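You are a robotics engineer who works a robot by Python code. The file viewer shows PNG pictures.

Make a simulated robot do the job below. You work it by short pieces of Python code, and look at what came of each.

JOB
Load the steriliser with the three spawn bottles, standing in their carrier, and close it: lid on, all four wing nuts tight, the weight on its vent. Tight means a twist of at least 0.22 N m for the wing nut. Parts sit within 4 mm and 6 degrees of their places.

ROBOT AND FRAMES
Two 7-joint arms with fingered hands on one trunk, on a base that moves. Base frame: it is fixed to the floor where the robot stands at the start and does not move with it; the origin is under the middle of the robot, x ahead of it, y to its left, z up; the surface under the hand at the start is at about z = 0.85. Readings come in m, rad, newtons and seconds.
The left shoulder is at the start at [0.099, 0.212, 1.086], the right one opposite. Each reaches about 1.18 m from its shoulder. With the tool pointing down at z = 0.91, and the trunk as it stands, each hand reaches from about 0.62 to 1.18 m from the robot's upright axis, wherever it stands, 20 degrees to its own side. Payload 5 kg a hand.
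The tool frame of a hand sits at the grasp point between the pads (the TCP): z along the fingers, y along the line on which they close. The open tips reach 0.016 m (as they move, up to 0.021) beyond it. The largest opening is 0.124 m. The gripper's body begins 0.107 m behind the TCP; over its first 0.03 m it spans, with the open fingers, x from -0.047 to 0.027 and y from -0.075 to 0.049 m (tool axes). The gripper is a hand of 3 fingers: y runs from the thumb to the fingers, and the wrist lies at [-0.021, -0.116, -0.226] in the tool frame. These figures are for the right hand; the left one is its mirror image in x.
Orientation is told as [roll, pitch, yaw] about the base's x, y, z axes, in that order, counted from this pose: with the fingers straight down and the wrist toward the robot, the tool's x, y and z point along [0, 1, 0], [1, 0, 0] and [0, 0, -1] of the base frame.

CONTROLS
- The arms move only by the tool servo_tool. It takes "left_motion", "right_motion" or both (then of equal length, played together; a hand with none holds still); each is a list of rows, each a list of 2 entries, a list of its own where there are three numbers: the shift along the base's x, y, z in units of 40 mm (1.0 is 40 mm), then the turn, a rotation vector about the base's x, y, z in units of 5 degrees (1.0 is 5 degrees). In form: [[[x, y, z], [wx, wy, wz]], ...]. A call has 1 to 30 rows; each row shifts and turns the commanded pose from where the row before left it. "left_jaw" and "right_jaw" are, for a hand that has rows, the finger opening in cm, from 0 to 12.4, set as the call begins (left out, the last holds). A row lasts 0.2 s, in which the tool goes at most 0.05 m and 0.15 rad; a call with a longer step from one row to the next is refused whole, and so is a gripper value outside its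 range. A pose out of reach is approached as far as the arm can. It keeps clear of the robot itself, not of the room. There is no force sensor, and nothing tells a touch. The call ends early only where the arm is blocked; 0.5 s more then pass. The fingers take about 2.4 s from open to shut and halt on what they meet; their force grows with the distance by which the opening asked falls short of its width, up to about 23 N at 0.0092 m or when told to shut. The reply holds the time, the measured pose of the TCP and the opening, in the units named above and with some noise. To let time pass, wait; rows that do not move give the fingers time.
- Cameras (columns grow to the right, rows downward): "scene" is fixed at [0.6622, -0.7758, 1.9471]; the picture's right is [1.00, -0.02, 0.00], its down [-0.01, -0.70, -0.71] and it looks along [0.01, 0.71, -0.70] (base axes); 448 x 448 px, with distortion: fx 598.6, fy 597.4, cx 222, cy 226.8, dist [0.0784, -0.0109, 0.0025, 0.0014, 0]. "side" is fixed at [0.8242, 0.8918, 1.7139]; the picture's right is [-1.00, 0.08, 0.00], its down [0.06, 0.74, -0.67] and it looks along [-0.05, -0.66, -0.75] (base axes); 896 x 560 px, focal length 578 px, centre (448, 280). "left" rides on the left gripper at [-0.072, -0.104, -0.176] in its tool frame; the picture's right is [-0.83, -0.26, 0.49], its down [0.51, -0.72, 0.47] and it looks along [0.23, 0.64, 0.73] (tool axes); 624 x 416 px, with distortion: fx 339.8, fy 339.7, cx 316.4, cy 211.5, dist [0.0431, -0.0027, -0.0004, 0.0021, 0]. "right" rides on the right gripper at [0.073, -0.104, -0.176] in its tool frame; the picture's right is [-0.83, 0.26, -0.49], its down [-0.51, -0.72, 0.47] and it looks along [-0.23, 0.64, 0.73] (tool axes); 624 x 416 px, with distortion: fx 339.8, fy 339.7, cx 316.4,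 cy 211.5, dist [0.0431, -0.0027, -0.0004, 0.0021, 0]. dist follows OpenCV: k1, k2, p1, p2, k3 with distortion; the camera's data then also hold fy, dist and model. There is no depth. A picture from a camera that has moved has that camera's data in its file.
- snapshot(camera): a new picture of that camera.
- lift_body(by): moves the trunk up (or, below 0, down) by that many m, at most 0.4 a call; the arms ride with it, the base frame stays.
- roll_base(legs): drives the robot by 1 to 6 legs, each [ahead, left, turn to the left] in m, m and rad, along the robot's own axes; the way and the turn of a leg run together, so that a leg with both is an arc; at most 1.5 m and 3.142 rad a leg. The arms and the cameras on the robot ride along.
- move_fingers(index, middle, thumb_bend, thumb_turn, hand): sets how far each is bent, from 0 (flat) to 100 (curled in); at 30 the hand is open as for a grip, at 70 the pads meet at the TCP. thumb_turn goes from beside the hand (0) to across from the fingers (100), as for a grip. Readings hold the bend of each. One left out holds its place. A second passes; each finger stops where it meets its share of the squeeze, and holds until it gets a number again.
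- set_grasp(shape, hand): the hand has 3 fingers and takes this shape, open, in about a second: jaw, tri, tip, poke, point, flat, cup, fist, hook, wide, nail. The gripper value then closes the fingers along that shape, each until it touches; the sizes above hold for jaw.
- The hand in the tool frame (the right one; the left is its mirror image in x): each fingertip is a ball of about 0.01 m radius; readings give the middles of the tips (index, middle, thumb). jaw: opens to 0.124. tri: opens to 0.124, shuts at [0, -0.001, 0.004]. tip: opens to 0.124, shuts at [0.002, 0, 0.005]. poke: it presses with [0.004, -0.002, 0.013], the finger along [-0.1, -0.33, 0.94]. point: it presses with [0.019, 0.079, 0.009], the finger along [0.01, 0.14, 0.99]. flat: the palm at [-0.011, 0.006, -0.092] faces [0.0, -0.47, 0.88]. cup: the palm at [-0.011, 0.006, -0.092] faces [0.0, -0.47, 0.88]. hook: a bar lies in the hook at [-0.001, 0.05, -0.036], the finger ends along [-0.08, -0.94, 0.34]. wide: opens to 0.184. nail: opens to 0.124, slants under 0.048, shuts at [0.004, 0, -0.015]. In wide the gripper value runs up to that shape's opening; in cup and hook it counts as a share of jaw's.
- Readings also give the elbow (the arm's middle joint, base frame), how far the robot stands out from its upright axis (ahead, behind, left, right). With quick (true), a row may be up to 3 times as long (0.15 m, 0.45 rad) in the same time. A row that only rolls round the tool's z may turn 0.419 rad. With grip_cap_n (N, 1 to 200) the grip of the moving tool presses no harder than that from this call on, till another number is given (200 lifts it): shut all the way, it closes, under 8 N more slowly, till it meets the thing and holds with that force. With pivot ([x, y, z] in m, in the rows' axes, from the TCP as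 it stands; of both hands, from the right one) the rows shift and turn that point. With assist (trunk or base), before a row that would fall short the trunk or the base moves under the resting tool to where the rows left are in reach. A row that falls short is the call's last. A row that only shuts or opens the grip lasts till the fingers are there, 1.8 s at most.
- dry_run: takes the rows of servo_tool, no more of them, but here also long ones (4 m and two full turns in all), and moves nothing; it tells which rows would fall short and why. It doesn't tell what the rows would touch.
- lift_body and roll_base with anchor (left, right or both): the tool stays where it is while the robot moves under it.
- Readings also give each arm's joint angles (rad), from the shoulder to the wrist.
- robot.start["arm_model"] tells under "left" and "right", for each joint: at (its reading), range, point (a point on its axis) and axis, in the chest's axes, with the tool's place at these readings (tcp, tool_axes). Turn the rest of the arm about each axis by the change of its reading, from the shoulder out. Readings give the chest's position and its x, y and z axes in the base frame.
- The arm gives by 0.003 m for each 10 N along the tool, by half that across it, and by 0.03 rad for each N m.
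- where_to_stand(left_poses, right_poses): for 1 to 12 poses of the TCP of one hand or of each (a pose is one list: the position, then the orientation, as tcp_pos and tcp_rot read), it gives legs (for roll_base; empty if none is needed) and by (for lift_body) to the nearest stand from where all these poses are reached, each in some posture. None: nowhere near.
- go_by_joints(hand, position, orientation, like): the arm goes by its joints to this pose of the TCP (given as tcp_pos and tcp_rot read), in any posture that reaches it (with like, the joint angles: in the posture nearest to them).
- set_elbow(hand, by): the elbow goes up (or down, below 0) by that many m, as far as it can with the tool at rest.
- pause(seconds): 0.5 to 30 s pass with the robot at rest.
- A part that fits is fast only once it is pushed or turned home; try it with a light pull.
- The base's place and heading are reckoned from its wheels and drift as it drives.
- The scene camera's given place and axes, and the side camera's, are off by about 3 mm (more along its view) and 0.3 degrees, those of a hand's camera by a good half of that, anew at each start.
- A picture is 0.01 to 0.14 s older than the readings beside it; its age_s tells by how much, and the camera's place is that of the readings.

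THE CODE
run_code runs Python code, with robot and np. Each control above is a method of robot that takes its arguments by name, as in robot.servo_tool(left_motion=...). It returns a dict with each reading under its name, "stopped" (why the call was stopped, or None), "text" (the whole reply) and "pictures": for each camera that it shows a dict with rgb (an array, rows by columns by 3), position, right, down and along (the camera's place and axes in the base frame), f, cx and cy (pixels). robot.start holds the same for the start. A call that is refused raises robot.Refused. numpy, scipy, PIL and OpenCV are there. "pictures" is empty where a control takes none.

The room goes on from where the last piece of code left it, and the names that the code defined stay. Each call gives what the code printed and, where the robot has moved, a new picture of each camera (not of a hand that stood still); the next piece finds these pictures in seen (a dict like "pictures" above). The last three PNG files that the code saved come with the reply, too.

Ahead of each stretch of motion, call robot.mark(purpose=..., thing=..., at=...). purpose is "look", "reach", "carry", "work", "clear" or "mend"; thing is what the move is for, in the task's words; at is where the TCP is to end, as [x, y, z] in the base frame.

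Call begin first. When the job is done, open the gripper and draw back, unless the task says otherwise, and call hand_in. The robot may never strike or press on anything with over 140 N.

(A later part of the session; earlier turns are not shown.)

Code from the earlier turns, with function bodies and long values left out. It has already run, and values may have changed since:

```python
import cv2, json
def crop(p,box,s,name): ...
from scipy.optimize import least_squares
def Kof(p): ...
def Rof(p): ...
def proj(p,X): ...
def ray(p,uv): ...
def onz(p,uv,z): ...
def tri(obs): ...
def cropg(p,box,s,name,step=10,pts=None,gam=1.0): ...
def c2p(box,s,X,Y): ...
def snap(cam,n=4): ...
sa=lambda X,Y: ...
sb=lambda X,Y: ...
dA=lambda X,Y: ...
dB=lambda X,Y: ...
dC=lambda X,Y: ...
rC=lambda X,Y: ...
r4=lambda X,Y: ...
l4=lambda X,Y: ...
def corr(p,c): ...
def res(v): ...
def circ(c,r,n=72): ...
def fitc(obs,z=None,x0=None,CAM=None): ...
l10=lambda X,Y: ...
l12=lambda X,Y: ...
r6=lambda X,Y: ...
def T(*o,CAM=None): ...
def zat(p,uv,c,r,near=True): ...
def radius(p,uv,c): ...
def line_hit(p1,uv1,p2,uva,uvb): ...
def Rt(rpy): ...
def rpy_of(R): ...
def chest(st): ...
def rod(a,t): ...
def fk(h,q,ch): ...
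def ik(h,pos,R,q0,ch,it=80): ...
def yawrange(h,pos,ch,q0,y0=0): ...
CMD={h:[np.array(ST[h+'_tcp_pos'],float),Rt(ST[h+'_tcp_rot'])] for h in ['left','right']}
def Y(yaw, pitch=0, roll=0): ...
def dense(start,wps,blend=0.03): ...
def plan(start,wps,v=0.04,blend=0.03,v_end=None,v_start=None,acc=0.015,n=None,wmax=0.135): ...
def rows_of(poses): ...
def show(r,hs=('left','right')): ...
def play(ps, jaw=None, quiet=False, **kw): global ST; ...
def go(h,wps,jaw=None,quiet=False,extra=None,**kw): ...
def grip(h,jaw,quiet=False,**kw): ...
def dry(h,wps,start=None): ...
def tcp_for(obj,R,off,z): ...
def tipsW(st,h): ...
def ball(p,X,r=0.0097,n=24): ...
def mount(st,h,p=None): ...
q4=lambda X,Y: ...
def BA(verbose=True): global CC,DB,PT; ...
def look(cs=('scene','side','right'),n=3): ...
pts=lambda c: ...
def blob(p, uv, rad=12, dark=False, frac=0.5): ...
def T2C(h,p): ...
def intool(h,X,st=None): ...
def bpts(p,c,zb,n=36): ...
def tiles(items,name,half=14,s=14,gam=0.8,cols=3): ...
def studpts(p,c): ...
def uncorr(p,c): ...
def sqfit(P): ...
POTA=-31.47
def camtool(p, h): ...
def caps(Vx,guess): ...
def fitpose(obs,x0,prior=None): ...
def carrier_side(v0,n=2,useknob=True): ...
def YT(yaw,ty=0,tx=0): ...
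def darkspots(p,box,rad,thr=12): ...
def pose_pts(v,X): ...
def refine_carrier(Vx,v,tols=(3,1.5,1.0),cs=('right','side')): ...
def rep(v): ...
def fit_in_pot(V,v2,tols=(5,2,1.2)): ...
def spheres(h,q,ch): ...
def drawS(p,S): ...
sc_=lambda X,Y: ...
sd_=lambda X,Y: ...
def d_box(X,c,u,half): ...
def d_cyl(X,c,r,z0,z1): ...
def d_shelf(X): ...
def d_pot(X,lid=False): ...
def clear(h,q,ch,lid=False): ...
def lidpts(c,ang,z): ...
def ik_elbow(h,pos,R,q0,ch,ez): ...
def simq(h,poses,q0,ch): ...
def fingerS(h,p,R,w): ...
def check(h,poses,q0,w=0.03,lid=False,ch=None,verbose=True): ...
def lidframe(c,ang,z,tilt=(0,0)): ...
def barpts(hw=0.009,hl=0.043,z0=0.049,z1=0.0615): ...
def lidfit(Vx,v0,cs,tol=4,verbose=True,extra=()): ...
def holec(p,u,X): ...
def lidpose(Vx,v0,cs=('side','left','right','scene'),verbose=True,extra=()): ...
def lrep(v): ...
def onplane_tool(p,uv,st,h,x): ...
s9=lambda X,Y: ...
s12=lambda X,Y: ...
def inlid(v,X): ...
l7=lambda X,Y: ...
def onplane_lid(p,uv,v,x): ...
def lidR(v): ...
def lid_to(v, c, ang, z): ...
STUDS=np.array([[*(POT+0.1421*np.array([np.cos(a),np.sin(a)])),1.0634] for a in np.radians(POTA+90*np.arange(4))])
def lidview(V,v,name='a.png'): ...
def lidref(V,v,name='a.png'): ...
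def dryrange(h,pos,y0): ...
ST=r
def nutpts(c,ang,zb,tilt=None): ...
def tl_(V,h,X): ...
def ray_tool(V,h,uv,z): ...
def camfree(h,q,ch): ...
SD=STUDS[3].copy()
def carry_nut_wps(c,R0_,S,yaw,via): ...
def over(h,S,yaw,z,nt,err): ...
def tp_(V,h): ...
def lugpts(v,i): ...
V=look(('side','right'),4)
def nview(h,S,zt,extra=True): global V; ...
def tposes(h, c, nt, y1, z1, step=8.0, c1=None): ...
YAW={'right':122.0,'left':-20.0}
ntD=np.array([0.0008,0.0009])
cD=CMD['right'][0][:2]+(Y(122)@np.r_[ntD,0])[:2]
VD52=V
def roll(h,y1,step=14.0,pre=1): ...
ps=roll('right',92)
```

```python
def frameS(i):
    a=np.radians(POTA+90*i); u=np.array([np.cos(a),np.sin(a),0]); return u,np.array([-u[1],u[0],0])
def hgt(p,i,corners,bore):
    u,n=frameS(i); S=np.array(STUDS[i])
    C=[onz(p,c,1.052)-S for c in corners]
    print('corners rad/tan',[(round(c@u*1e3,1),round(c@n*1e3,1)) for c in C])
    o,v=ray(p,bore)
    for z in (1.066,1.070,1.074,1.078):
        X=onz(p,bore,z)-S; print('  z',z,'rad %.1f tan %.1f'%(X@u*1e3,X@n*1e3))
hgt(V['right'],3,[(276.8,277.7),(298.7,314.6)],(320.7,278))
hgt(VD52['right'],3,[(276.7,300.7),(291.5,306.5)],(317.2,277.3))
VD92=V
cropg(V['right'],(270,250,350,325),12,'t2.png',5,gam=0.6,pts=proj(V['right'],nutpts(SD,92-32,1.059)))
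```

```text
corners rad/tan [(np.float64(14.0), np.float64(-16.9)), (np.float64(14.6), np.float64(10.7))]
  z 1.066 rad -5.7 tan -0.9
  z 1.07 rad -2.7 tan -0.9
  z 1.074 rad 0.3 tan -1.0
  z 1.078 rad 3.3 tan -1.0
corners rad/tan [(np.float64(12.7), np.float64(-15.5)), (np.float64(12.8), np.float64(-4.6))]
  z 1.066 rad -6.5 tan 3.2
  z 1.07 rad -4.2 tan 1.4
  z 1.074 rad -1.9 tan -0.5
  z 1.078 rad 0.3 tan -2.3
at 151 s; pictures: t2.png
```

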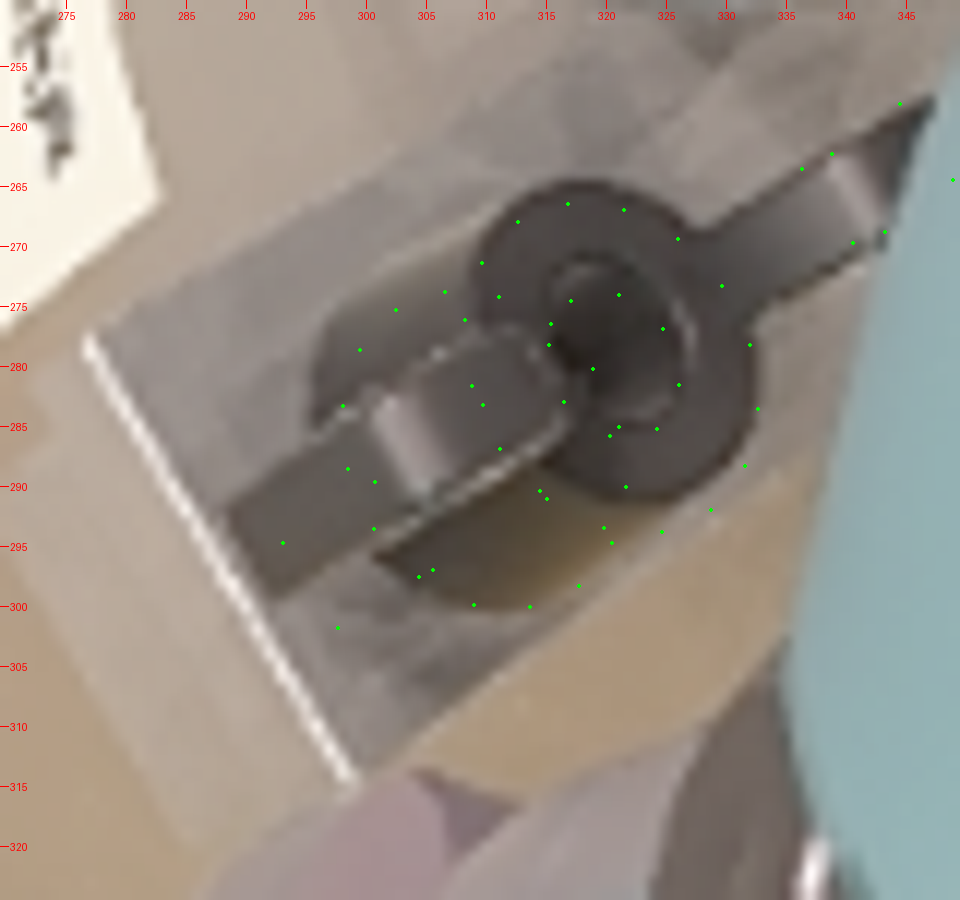

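```python
def stroke(h,c,nt,y1,z1,c1=None,jaw=1.3,wait=4,z0=None,**kw):
    y0=YAW[h]; p0=CMD[h][0].copy()
    p=np.r_[np.array(c[:2])-(Y(y0)@np.r_[nt[:2],0])[:2],p0[2] if z0 is None else z0]
    pre=[(p0+(p-p0)*min(1,i/2),Y(y0)) for i in range(wait+1)]
    keep=CMD[h]; CMD[h]=[p,Y(y0)]
    ps=pre+tposes(h,c,nt,y1,z1,c1=c1,step=8.3)[1:]; CMD[h]=keep
    return play({h:ps},{h:jaw},**kw)
cD=np.array([0.5972,0.2718])
r=stroke('right',cD,ntD,-88,1.0687,c1=cD+[0,-0.0003],wait=5)
Va=look(('right',),2)
r=play({'right':roll('right',92)},{'right':5.2})
nview('right',SD,1.072)
cropg(Va['right'],(270,250,350,325),10,'t2.png',5,gam=0.6)
```

```text
t 156.9 stopped None
right [0.5948, 0.2698, 1.071] [  0.11  -0.29 -87.89] w 0.0194 err mm [-1.6 -2.6  2.3] q [2.868, -0.3, -1.862, 1.244, 2.187, -2.009, 2.882] elb [0.4543, -0.0388, 1.355]
   tips [[0.0015, 0.0165, 0.0048], [-0.012, -0.0032, -0.0708], [-0.0004, -0.017, 0.0028]] [65.0, 100.0, 64.0, 100.0]
t 161.7 stopped None
right [0.5966, 0.2719, 1.0723] [ 0.06  0.   91.96] w 0.0512 err mm [ 0.2 -0.5  3.6] q [2.386, 0.19, -1.337, 1.663, 1.838, -1.173, -0.087] elb [0.5657, -0.2696, 1.1821]
   tips [[0.0002, 0.0349, 0.0048], [-0.0133, -0.0046, -0.0571], [0.0005, -0.0371, 0.0037]] [53.0, 93.0, 53.0, 100.0]
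camtool [0.5961 0.2714 1.0715] -CMD [-0.0003 -0.001   0.0028]
at 162 s; pictures: scene, side, t1.png, t2.png
```

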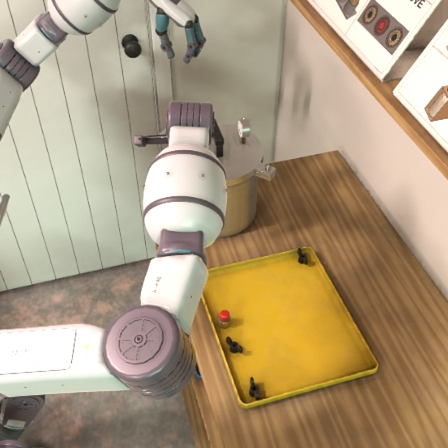

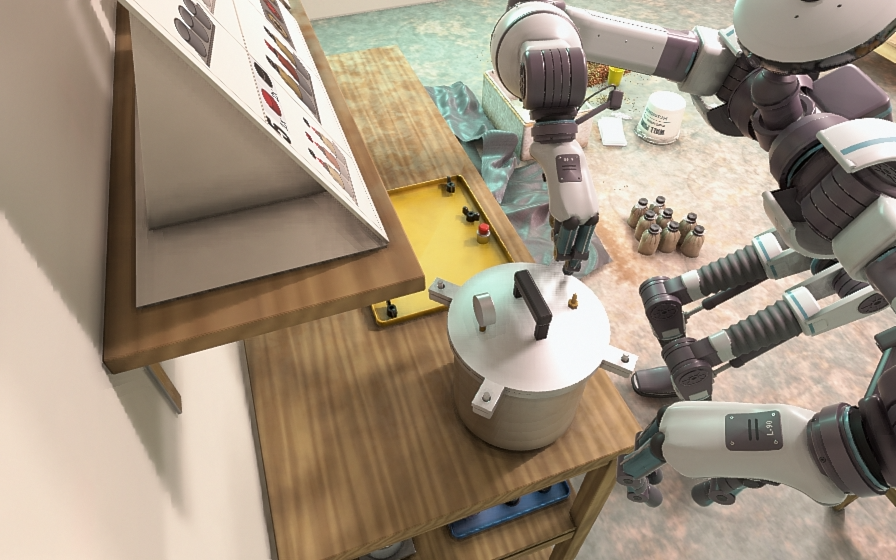

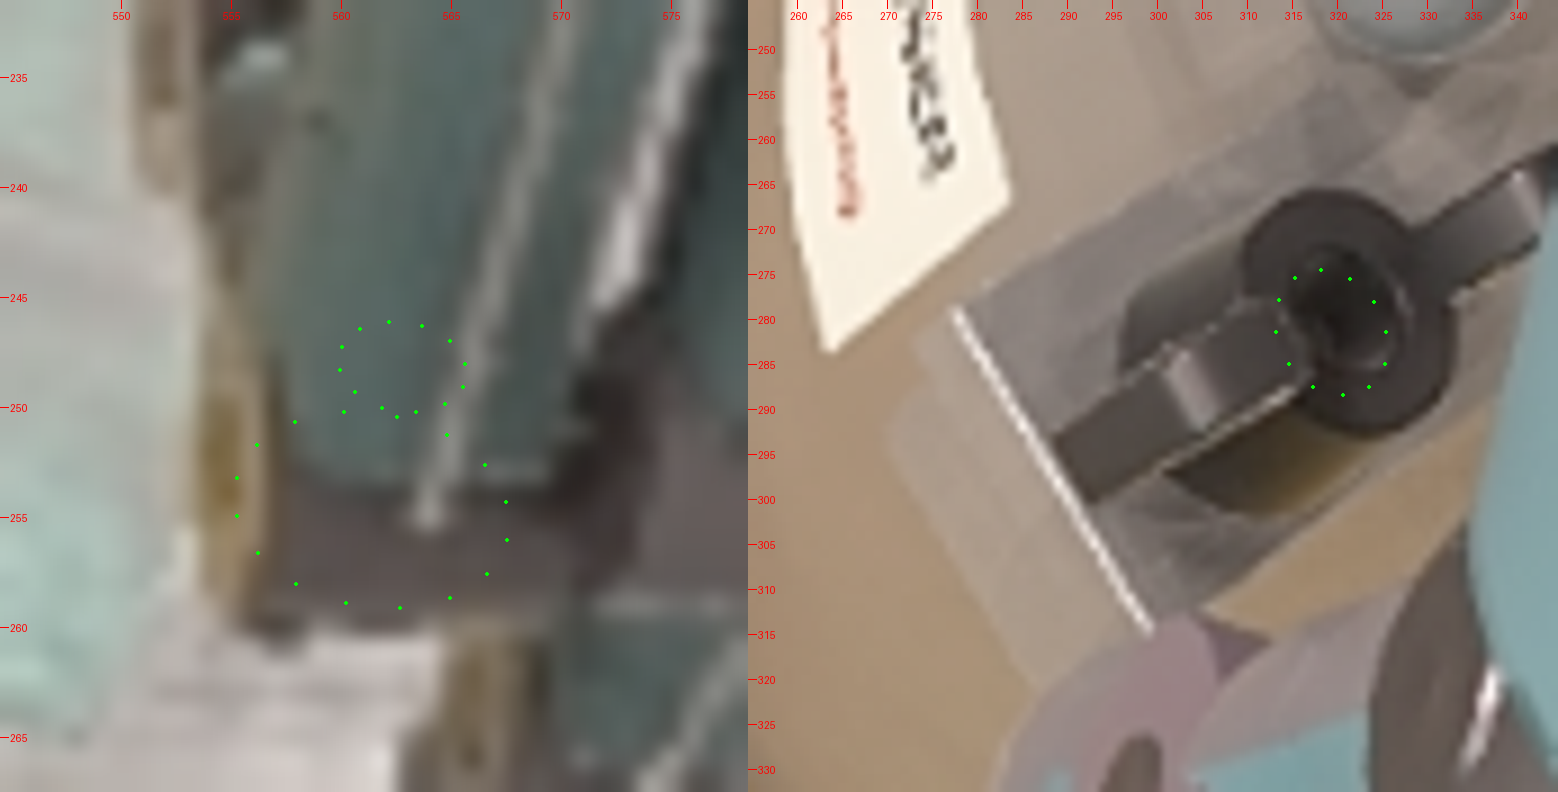

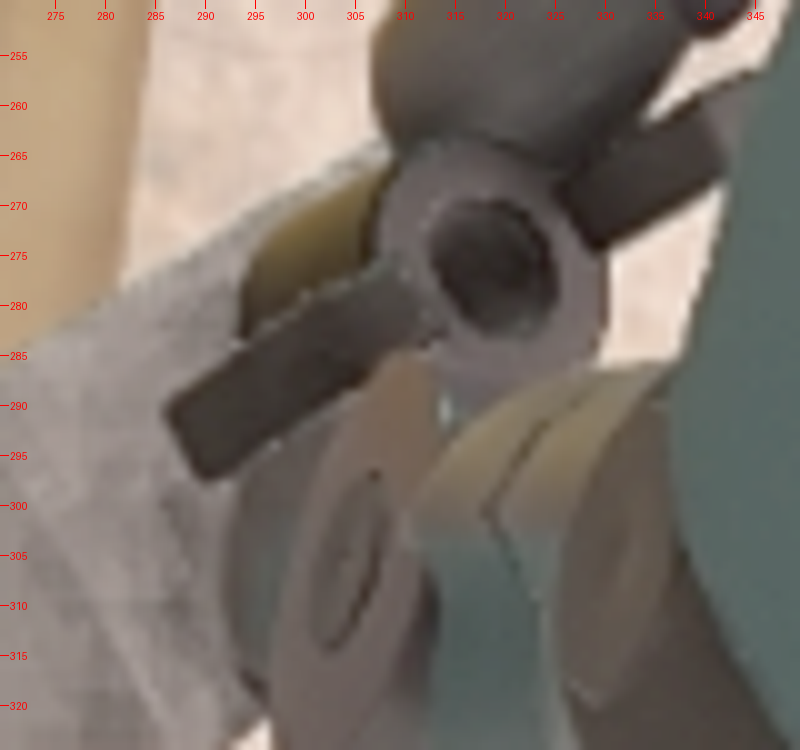

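```python
VD92b=V
from scipy.ndimage import map_coordinates, gaussian_filter
def reg(A,B,mask_pts,aff=False):
    a=gaussian_filter(A['rgb'].astype(float).mean(2),0.6); b=gaussian_filter(B['rgb'].astype(float).mean(2),0.6)
    m=np.zeros(a.shape,np.uint8); cv2.fillPoly(m,[np.array(mask_pts,np.int32)],1); yy,xx=np.nonzero(m)
    c=np.array([xx.mean(),yy.mean()])
    f=lambda t: t[2]*map_coordinates(b,[yy+t[1]+(t[4]*(yy-c[1]) if aff else 0),xx+t[0]+(t[4]*(xx-c[0]) if aff else 0)],order=3)+t[3]-a[yy,xx]
    r=least_squares(f,[0.5,1,1,0,0.]); return r.x[:2],c,np.sqrt(np.mean(r.fun**2))
A,B=VD92['right'],VD92b['right']
for nm,m in dict(hub=[(305,270),(318,261),(328,266),(336,280),(332,290),(322,294),(312,285)],lugc=[(270,278),(277,272),(290,266),(292,272),(284,284),(288,292),(283,294)],lug2=[(288,303),(293,302),(300,310),(306,305),(309,308),(298,316),(294,314)],label=[(258,246),(280,246),(286,268),(262,287)]).items():
    print(nm,reg(A,B,m))
print(tp_(VD92,'right')[0],tp_(VD92b,'right')[0])
print(proj(A,SD+[0,0,0.010])-proj(A,SD+[0,0,0.011]))
```

```text
hub (array([0.489 , 1.1202]), array([321.1148, 277.2295]), np.float64(2.8260060332958608))
lugc (array([0.8198, 1.0312]), array([281.8841, 278.9634]), np.float64(3.0505340037045037))
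lug2 (array([0.7144, 0.6279]), array([297.483, 308.932]), np.float64(6.668718042451552))
label (array([1.1642, 0.5545]), array([270.4867, 262.6896]), np.float64(9.512282004229299))
[0.5952 0.2693 1.0734] [0.5961 0.2714 1.0715]
[[-0.8001  0.5145]]
at 162 s; pictures: none, as the robot has not moved
```

```python
def lug2(i,e=0.0135,tc=0.0):
    u,n=frameS(i); S=np.array([*STUDS[i][:2],1.052])
    return np.r_[[S+u*e+n*(tc+s_) for s_ in(-.0137,.0137)],circ(S,0.004,8),circ(S+[0,0,0.0115],0.003,8)]
its=[(VD52['right'],STUDS[2],proj(VD52['right'],lug2(2))),(VD92['right'],STUDS[2],proj(VD92['right'],lug2(2))),(VD92['right'],STUDS[0],proj(VD92['right'],lug2(0))),
     (V['side'],STUDS[1],proj(V['side'],lug2(1))),(V['side'],STUDS[2],proj(V['side'],lug2(2))),(V['side'],STUDS[0],proj(V['side'],lug2(0)))]
tiles(its[:3],'t1.png',half=32,s=8); tiles(its[3:],'t2.png',half=18,s=14)
```

```text
at 162 s; pictures: t1.png, t2.png
```

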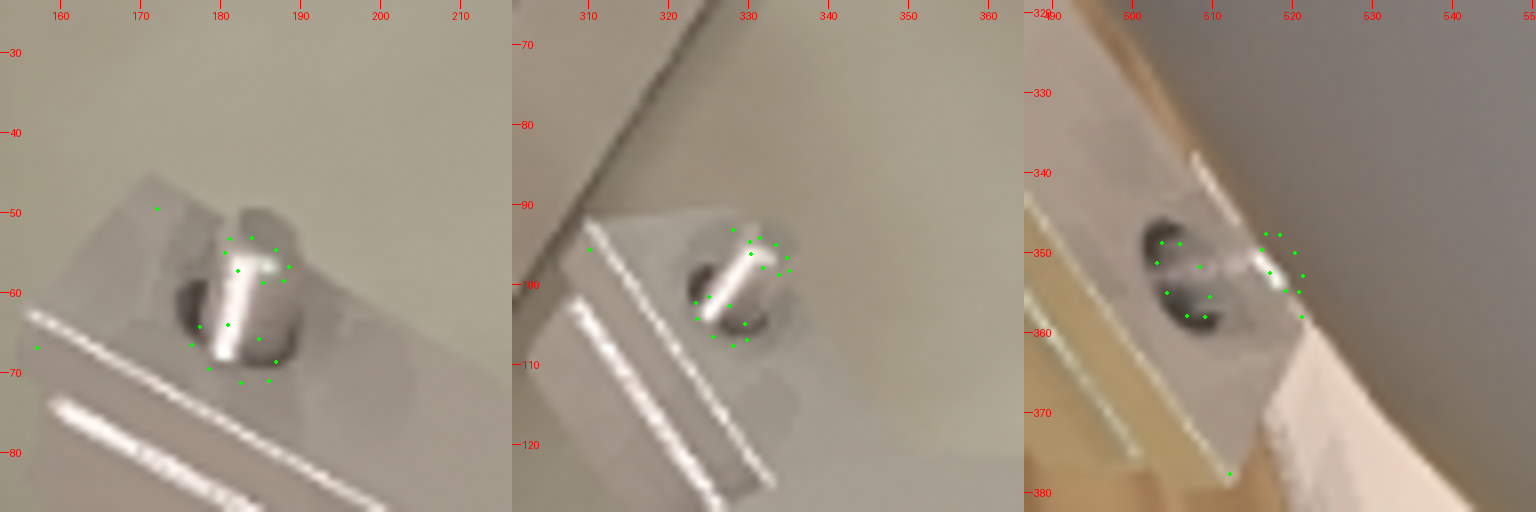

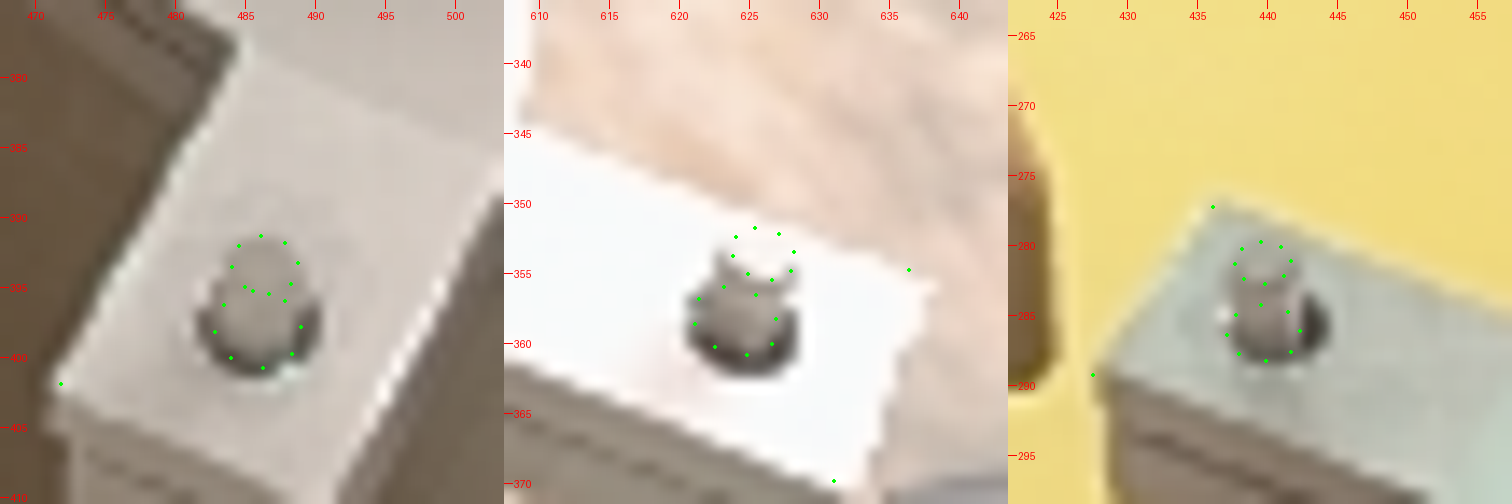

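```python
nt=ray_tool(V,'right',(321.2,279.3),-0.002); print('nut in tool',nt)
nt=nt-[0,0.0015,0]
cN=CMD['right'][0]+CMD['right'][1]@np.r_[nt[:2],0]; print('nut CMD space',cN, cN-SD)
def circle(h,c,a0,turns,z0,z1,rad=0.023,tip=(0,0.0357),per=12,lead=True):
    R=CMD[h][1]; off=(R@np.r_[tip,0])[:2]; c=np.array(c[:2])
    f=lambda a,r_,z: (np.r_[c+r_*np.array([np.cos(np.radians(a)),np.sin(np.radians(a))])-off,z],R)
    p0=CMD[h][0]; ps=[(p0.copy(),R)]
    if lead:
        e=f(a0,rad,z0)[0]; b=p0[:2]+off-c; ab=np.degrees(np.arctan2(b[1],b[0])); rb=np.linalg.norm(b); da=(a0-ab+180)%360-180
        ps+=[f(ab+da*0.7,rb+(rad-rb)*0.25,p0[2]+(z0-p0[2])*0.5),f(ab+da*1.15,rb+(rad-rb)*0.7,z0),f(a0,rad,z0)]
    n=int(round(turns*per))+1; w=np.ones(n); w[0]=w[-1]=0.5; t=np.cumsum(w)/w.sum()
    ps+=[f(a0-360*turns*x,rad,z0+(z1-z0)*x) for x in t]
    return ps
ps=circle('right',cN,112,(720+112-95)/360,1.0755,1.0742)
print(np.array([p[0] for p in ps])[:8], len(ps))
q=check('right',ps,np.array(ST['right_joint angles']),w=0.05,lid=True)
```

```text
nut in tool [-0.0007 -0.0008 -0.002 ]
nut CMD space [0.5971 0.2701 1.0687] [0.0005 0.0006 0.0053]
[[0.5964 0.2724 1.0687]
 [0.5888 0.2673 1.0721]
 [0.5868 0.2594 1.0755]
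 [0.5898 0.2557 1.0755]
 [0.5955 0.2572 1.0755]
 [0.6071 0.2557 1.0754]
 [0.6164 0.2487 1.0754]
 [0.6211 0.2379 1.0753]] 30
ok True pot (np.float64(-0.023), 'finger25') shelf (np.float64(0.236), 'wrist19') end q [ 2.39  0.22 -1.33  1.68  1.85 -1.18 -0.09] elbow [ 0.5634 -0.2806  1.1813] rows 29
at 162 s; pictures: none, as the robot has not moved
```

```python
cN=np.array([0.5971,0.2707])
ps=circle('right',cN,112,(720+112-95)/360,1.0755,1.0742)
r=play({'right':ps})
V=look(('right','side'),4)
cropg(V['right'],(260,220,360,320),10,'t2.png',5,gam=0.6)
```

```text
t 168.0 stopped None
right [0.5944, 0.2569, 1.0746] [ 0.17  0.   92.07] w 0.0526 err mm [-1.9 -1.   0.4] q [2.381, 0.215, -1.316, 1.686, 1.841, -1.194, -0.086] elb [0.5638, -0.2801, 1.1755]
   tips [[-0.0005, 0.0366, 0.0054], [-0.0133, -0.0046, -0.0571], [0.0005, -0.0371, 0.0037]] [51.0, 93.0, 53.0, 100.0]
at 168 s; pictures: scene, right, side, t2.png
```

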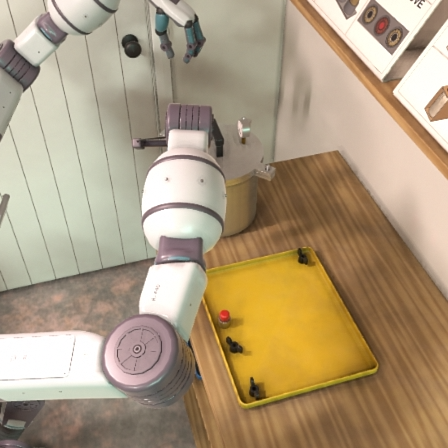

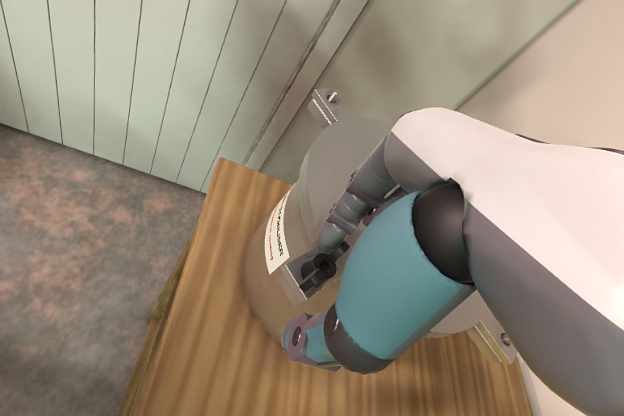

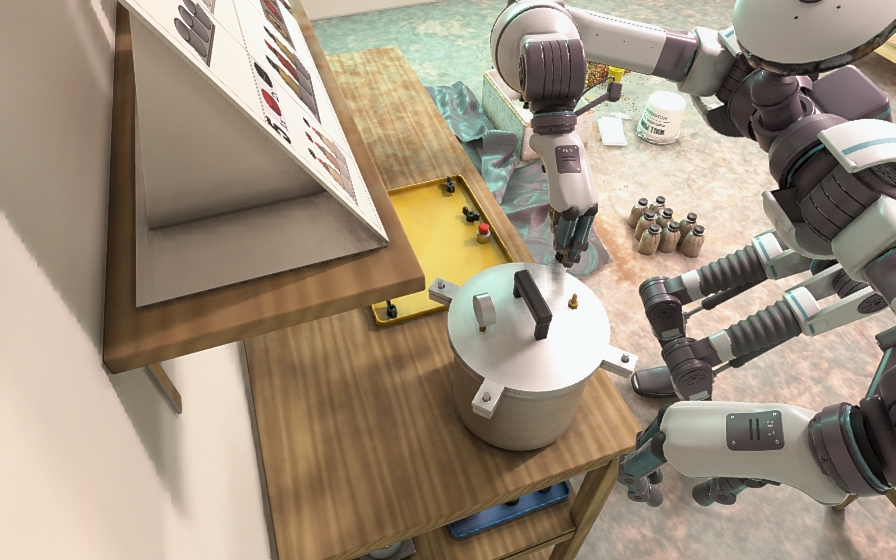

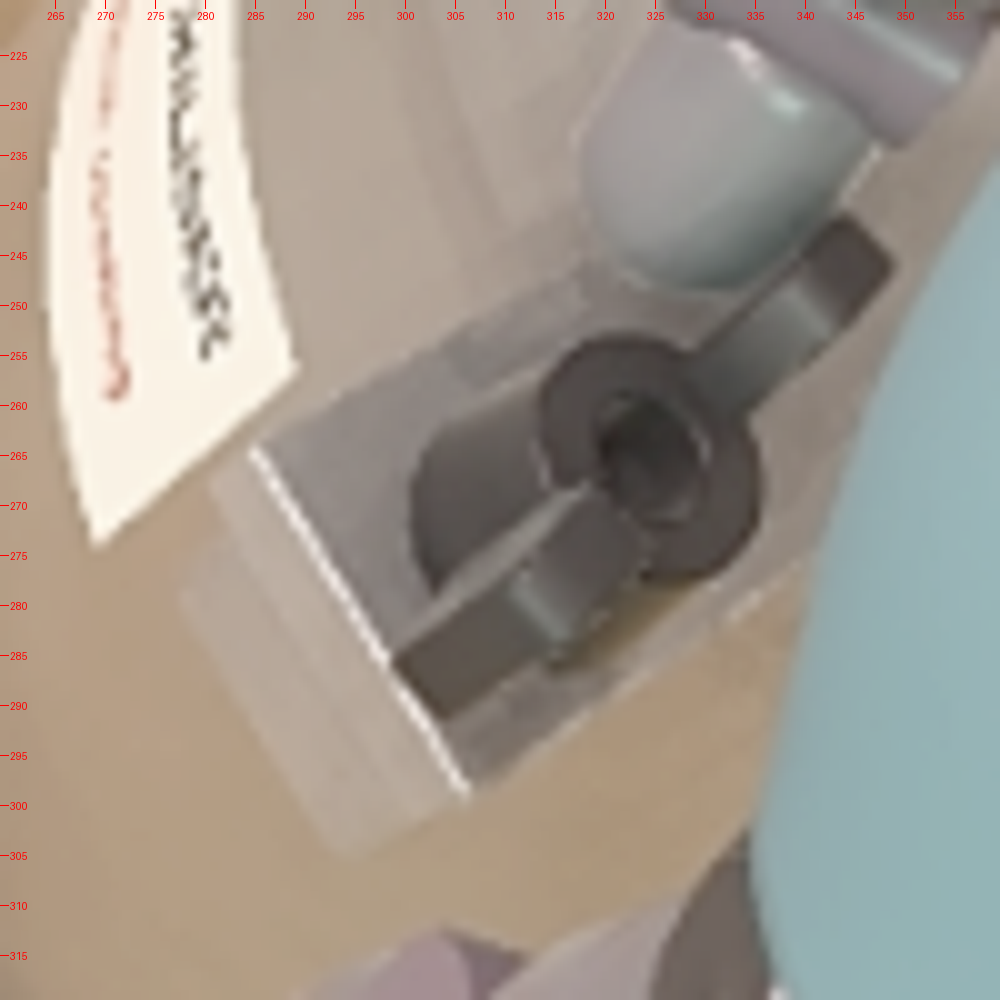

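```python
def gap(p,i,corners,bore,e):
    u,n=frameS(i); S=np.array(STUDS[i])
    C=np.array([onz(p,c,1.052)-S for c in corners]); rs=np.mean(C@u)-e
    zs=np.linspace(1.055,1.085,61); X=np.array([onz(p,bore,z)-S for z in zs]); k=np.argmin(abs(X@u-rs))
    print('hub top z %.4f'%zs[k],'tan rel lug centre %.1f'%((X[k]@n-np.mean(C@n))*1e3),'lug w %.1f'%(abs(np.diff(C@n)[0])*1e3),'stud in cam frame',X[k][:2]*1e3)
gap(VD92['right'],3,[(276.8,277.7),(298.7,314.6)],(320.7,278),0.014)
gap(VD92b['right'],3,[(277.6,278.7),(299.4,315.3)],(321.2,279.1),0.014)
gap(V['right'],3,[(284.7,264.3),(306.2,299)],(324.6,265.2),0.014)
print(tp_(V,'right')[0]-CMD['right'][0])
for nm,X in zip('ABC',STUDS[:3]): pass
tiles([(V['side'],STUDS[i],proj(V['side'],lug2(i))) for i in (1,2,0)],'t1.png',half=18,s=14)
```

```text
hub top z 1.0740 tan rel lug centre 2.2 lug w 27.6 stud in cam frame [-0.9534  0.2665]
hub top z 1.0735 tan rel lug centre 2.3 lug w 27.1 stud in cam frame [-0.0748  0.8659]
hub top z 1.0710 tan rel lug centre 2.0 lug w 27.7 stud in cam frame [-0.9785  0.0154]
[-0.0028 -0.0021  0.0012]
at 168 s; pictures: t1.png
```

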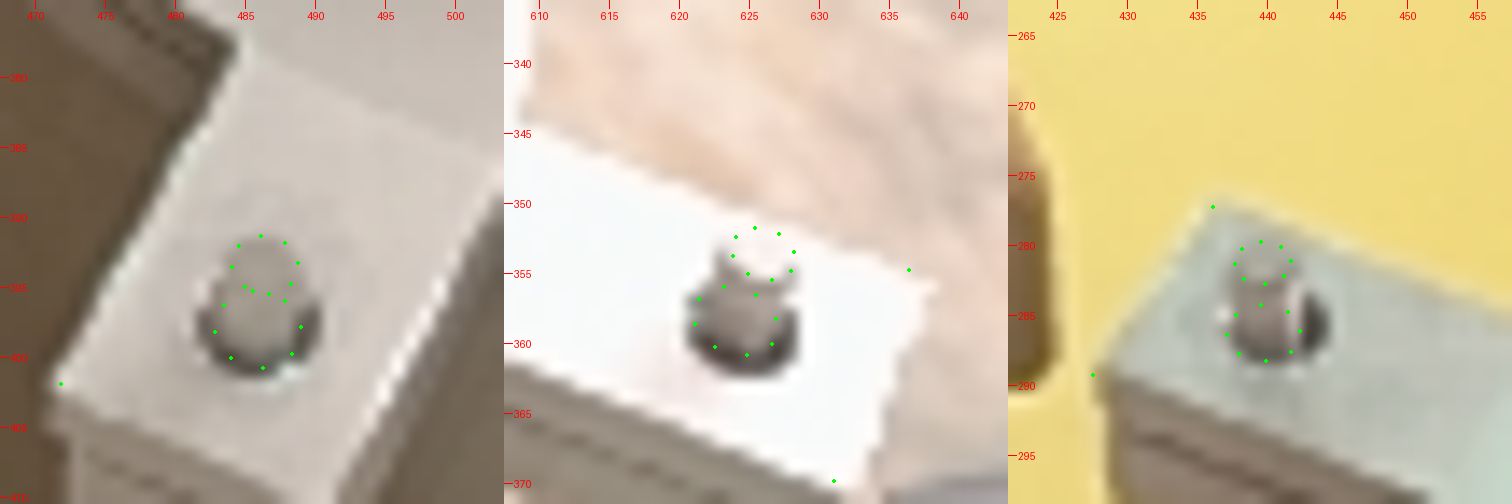

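```python
def wang(p,uv1,uv2,z):
    d=onz(p,uv1,z)-onz(p,uv2,z); return np.degrees(np.arctan2(d[1],d[0])),np.linalg.norm(d)
print(wang(V['right'],(346,243.5),(313.5,281.5),1.0795))
cD=np.array([0.5973,0.2713])
def atc(c,nt,y,z): return (np.r_[np.array(c[:2])-(Y(y)@np.r_[nt[:2],0])[:2],z],Y(y))
r=go('right',[atc(cD,ntD,110,1.0675)],v=0.008,quiet=True); YAW['right']=110
r=stroke('right',cD,ntD,50,1.0672,jaw=1.0,wait=5,grip_cap_n=14)
V=look(('right',),4); print(tp_(V,'right')[0]-CMD['right'][0])
cropg(V['right'],(270,235,360,325),10,'t2.png',5,gam=0.6)
```

```text
(np.float64(71.3795461181627), np.float64(0.04125843150641538))
t 173.3 stopped None
right [0.597, 0.2692, 1.0696] [ 0.4  -0.06 49.96] w 0.0188 err mm [-0.3 -0.9  2.4] q [2.574, 0.208, -1.499, 1.833, 1.491, -1.161, 0.866] elb [0.5427, -0.276, 1.2608]
   tips [[0.0015, 0.0163, 0.0042], [-0.012, -0.0036, -0.0713], [-0.0005, -0.0169, 0.0034]] [65.0, 100.0, 64.0, 100.0]
[-0.0009 -0.001   0.0034]
at 173 s; pictures: scene, right, side, t2.png
```

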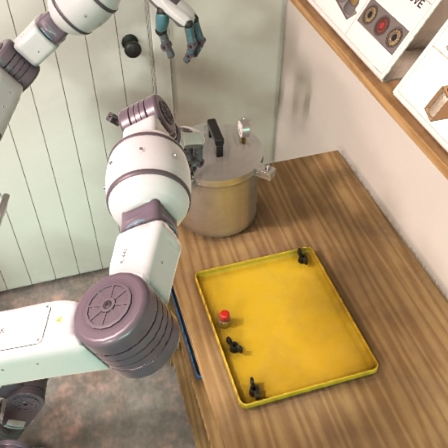

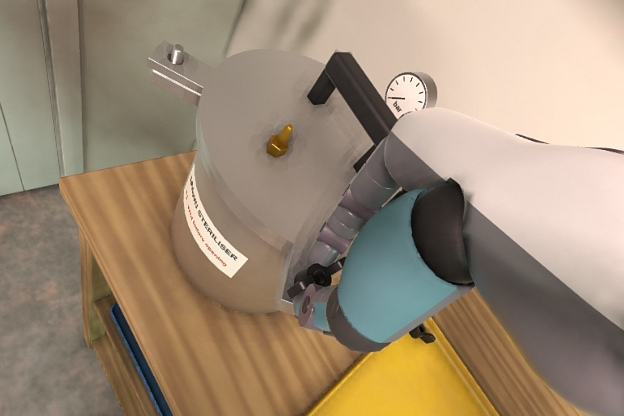

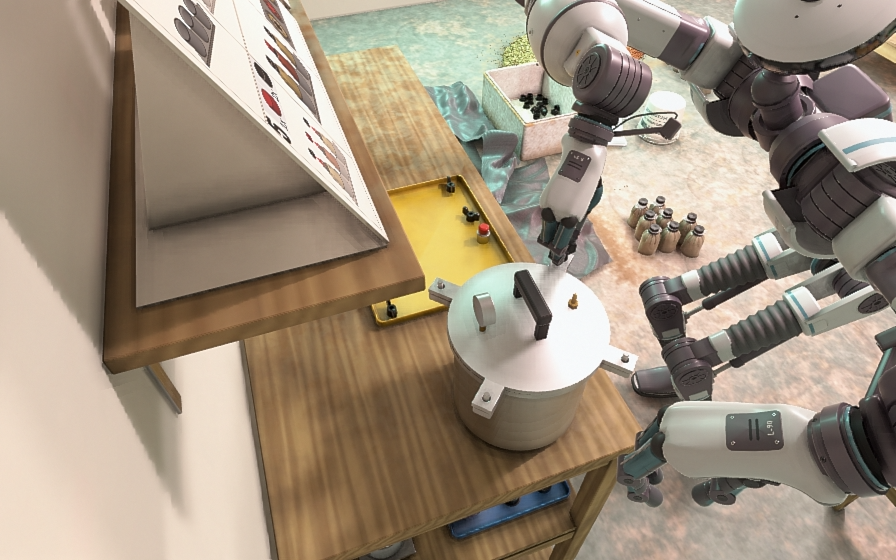

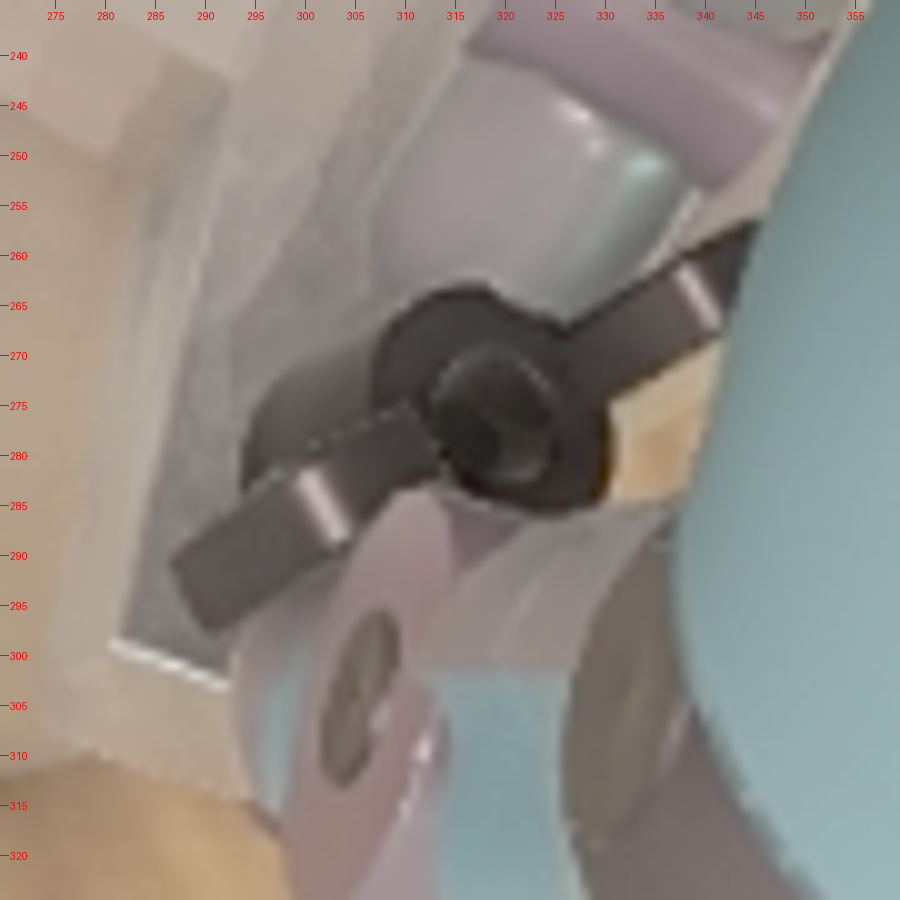

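```python
def feel(h):
    t=np.array(ST[h+'_fingertips']); sg=1 if h=='right' else 1
    return (t[0,0]-t[2,0])*1e3,(t[0,1]-t[2,1])*1e3,np.degrees(ST[h+'_tcp_rot'][2])-YAW[h]
def turn_until(h,c,nt,ys,z,lat=4.5,wid=37.5):
    for y in ys:
        r=play({h:tposes(h,c,nt,y,z,step=8.3)},quiet=True); f=feel(h)
        print('yaw',y,'lat %.1f span %.1f yawerr %.2f'%f,ST[h+'_bend'],np.round((np.array(ST[h+'_tcp_pos'])-CMD[h][0])*1e3,1),r['stopped'])
        if abs(f[0])>lat or f[1]>wid or r['stopped']: return True
    return False
print(turn_until('right',cD,ntD,[5,-40,-85],1.067))
V=look(('right',),4); print(tp_(V,'right')[0]-CMD['right'][0])
cropg(V['right'],(270,235,360,325),10,'t2.png',5,gam=0.6)
```

```text
yaw 5 lat 2.0 span 33.2 yawerr 0.10 [65.0, 100.0, 64.0, 100.0] [-0.3 -1.2  1.8] None
yaw -40 lat 2.2 span 34.2 yawerr 0.12 [65.0, 100.0, 65.0, 100.0] [-1.6 -2.5  3. ] None
yaw -85 lat 2.2 span 34.2 yawerr 0.09 [65.0, 100.0, 65.0, 100.0] [-1.1 -1.4  3.2] None
False
[-0.     -0.0006  0.0024]
at 179 s; pictures: scene, right, side, t2.png
```

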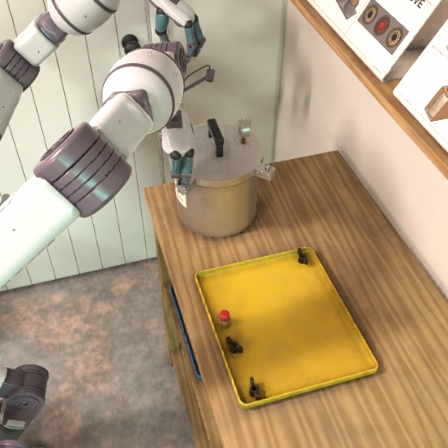

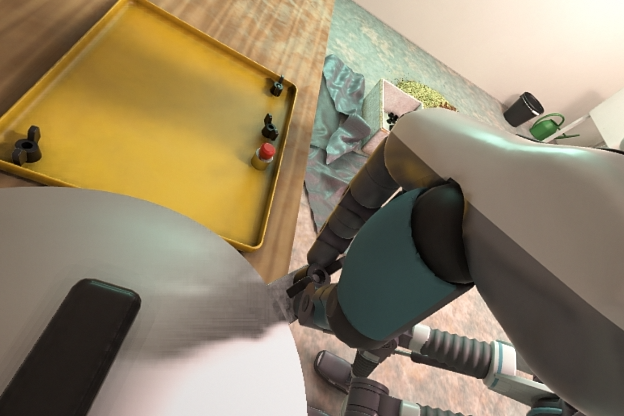

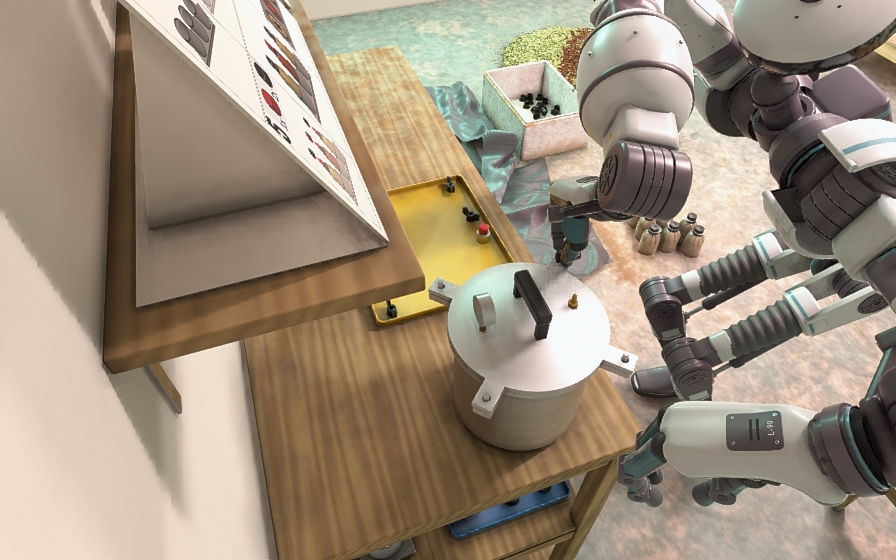

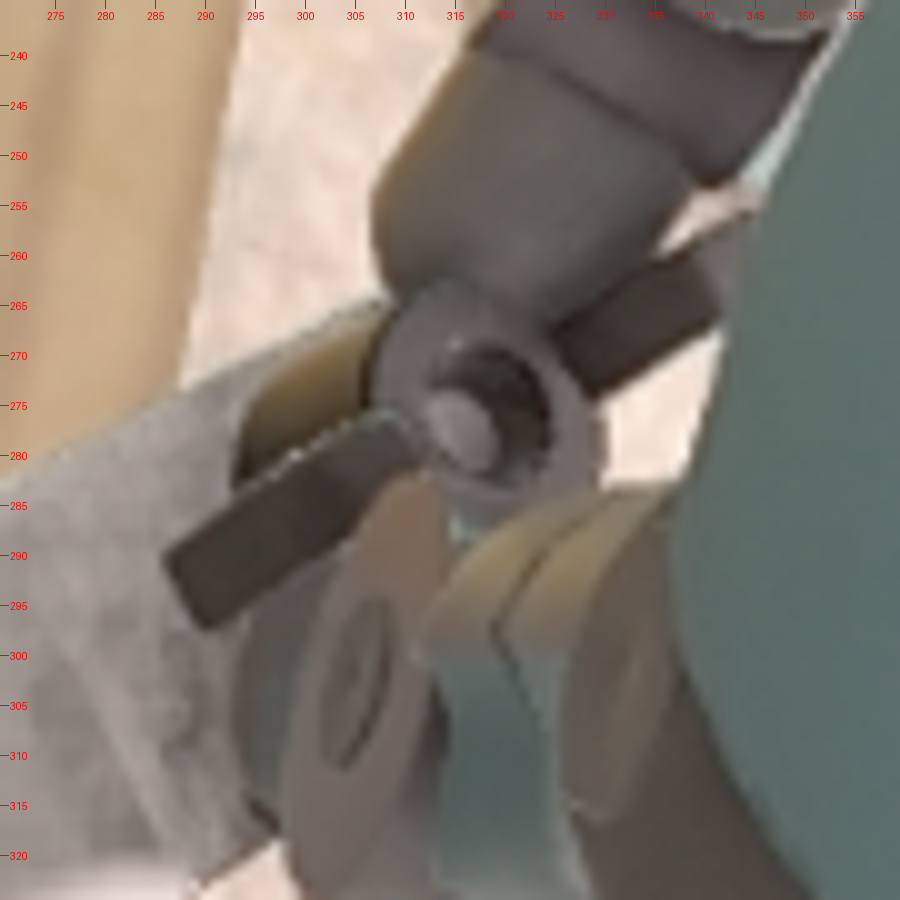

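```python
r=play({'right':roll('right',97)},{'right':5.0},quiet=True)
Vb=look(('right',),3)
r=stroke('right',cD,ntD,50,1.067,jaw=1.0,wait=4,quiet=True); f=feel('right'); print(f)
if abs(f[0])<4.5 and f[1]<37.5: print(turn_until('right',cD,ntD,[5,-40,-85],1.0668))
V=look(('right',),4); print(tp_(V,'right')[0]-CMD['right'][0])
cropg(Vb['right'],(270,235,360,325),10,'t1.png',5,gam=0.6)
cropg(V['right'],(270,235,360,325),10,'t2.png',5,gam=0.6)
```

```text
(np.float64(3.3), np.float64(32.7), np.float64(-0.09537604410529354))
yaw 5 lat 2.8 span 34.3 yawerr -0.07 [65.0, 100.0, 64.0, 100.0] [ 0.5 -1.6  2.3] None
yaw -40 lat 0.3 span 33.6 yawerr -0.05 [65.0, 100.0, 64.0, 100.0] [ 0.  -1.5  1.8] None
yaw -85 lat 1.7 span 34.2 yawerr -0.08 [65.0, 100.0, 65.0, 100.0] [-0.7 -0.1  2.5] None
False
[-0.0018 -0.0013  0.0034]
at 191 s; pictures: scene, side, t1.png, t2.png
```

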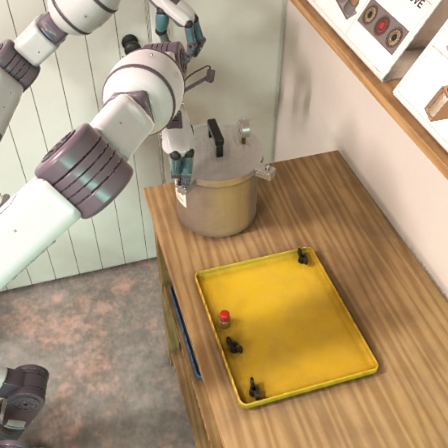

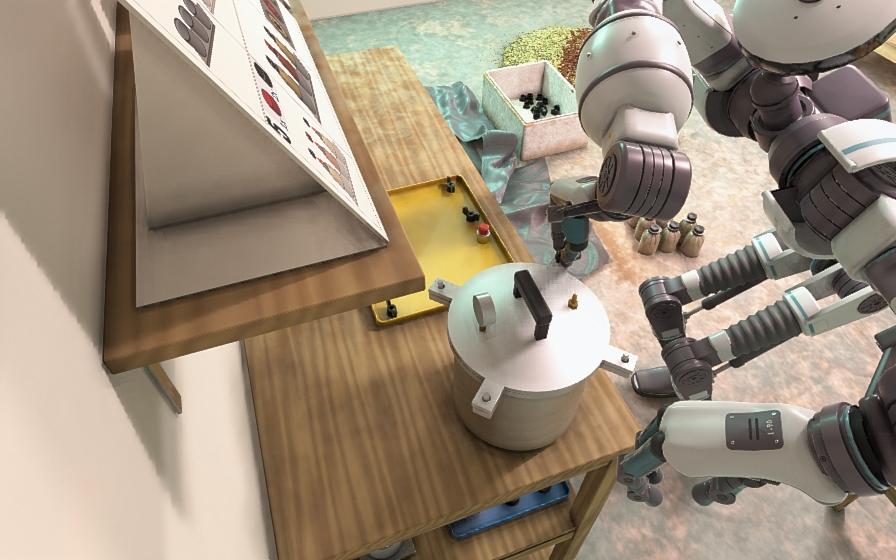

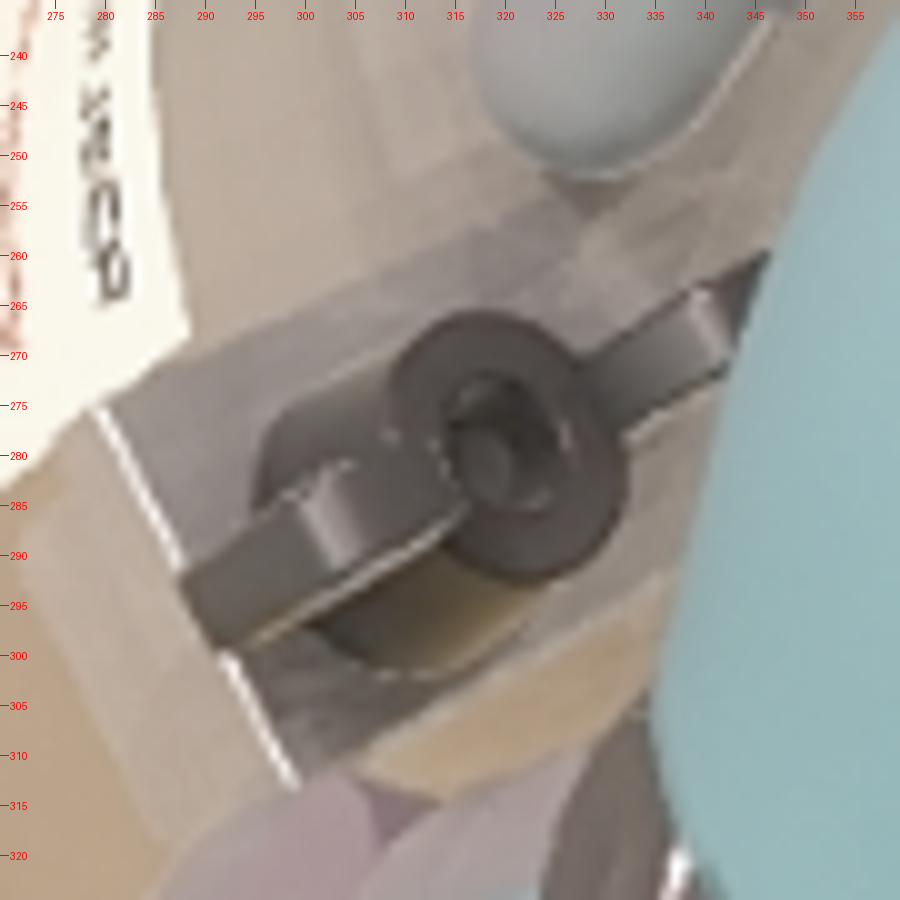

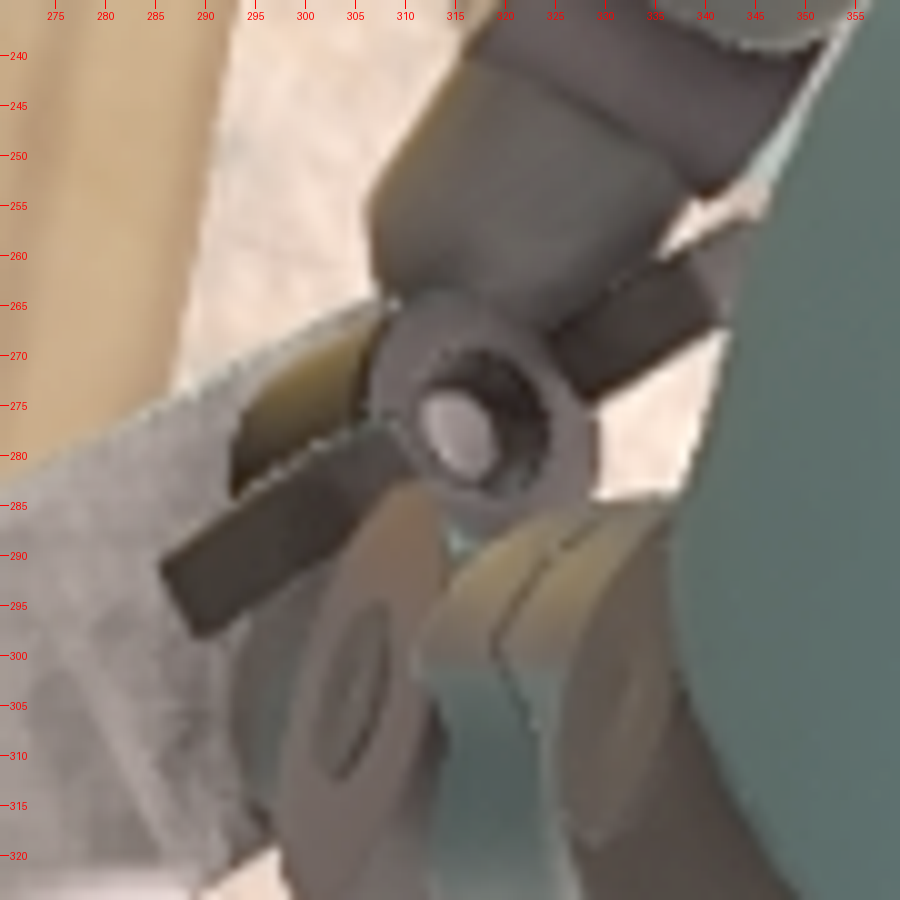

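```python
gap(Vb['right'],3,[(279.4,275.2),(298.8,313)],(320.2,279.3),0.014)
p=Vb['right']; u,n=frameS(3)
C=np.array([onz(p,c,1.052)-SD for c in [(279.4,275.2),(298.8,313)]]); rs=np.mean(C@u)-0.014
o,v=ray(p,(320.2,279.3)); Xs=onz(p,(320.2,279.3),1.0705)
P=np.r_[circ(Xs,0.009,24),circ(Xs-[0,0,0.016],0.0098,24),circ([Xs[0],Xs[1],1.052],0.0098,24)]
cropg(p,(275,255,345,320),14,'t1.png',5,gam=0.6,pts=proj(p,P))
```

```text
hub top z 1.0700 tan rel lug centre 2.2 lug w 27.0 stud in cam frame [-1.0901 -0.1403]
at 191 s; pictures: t1.png
```

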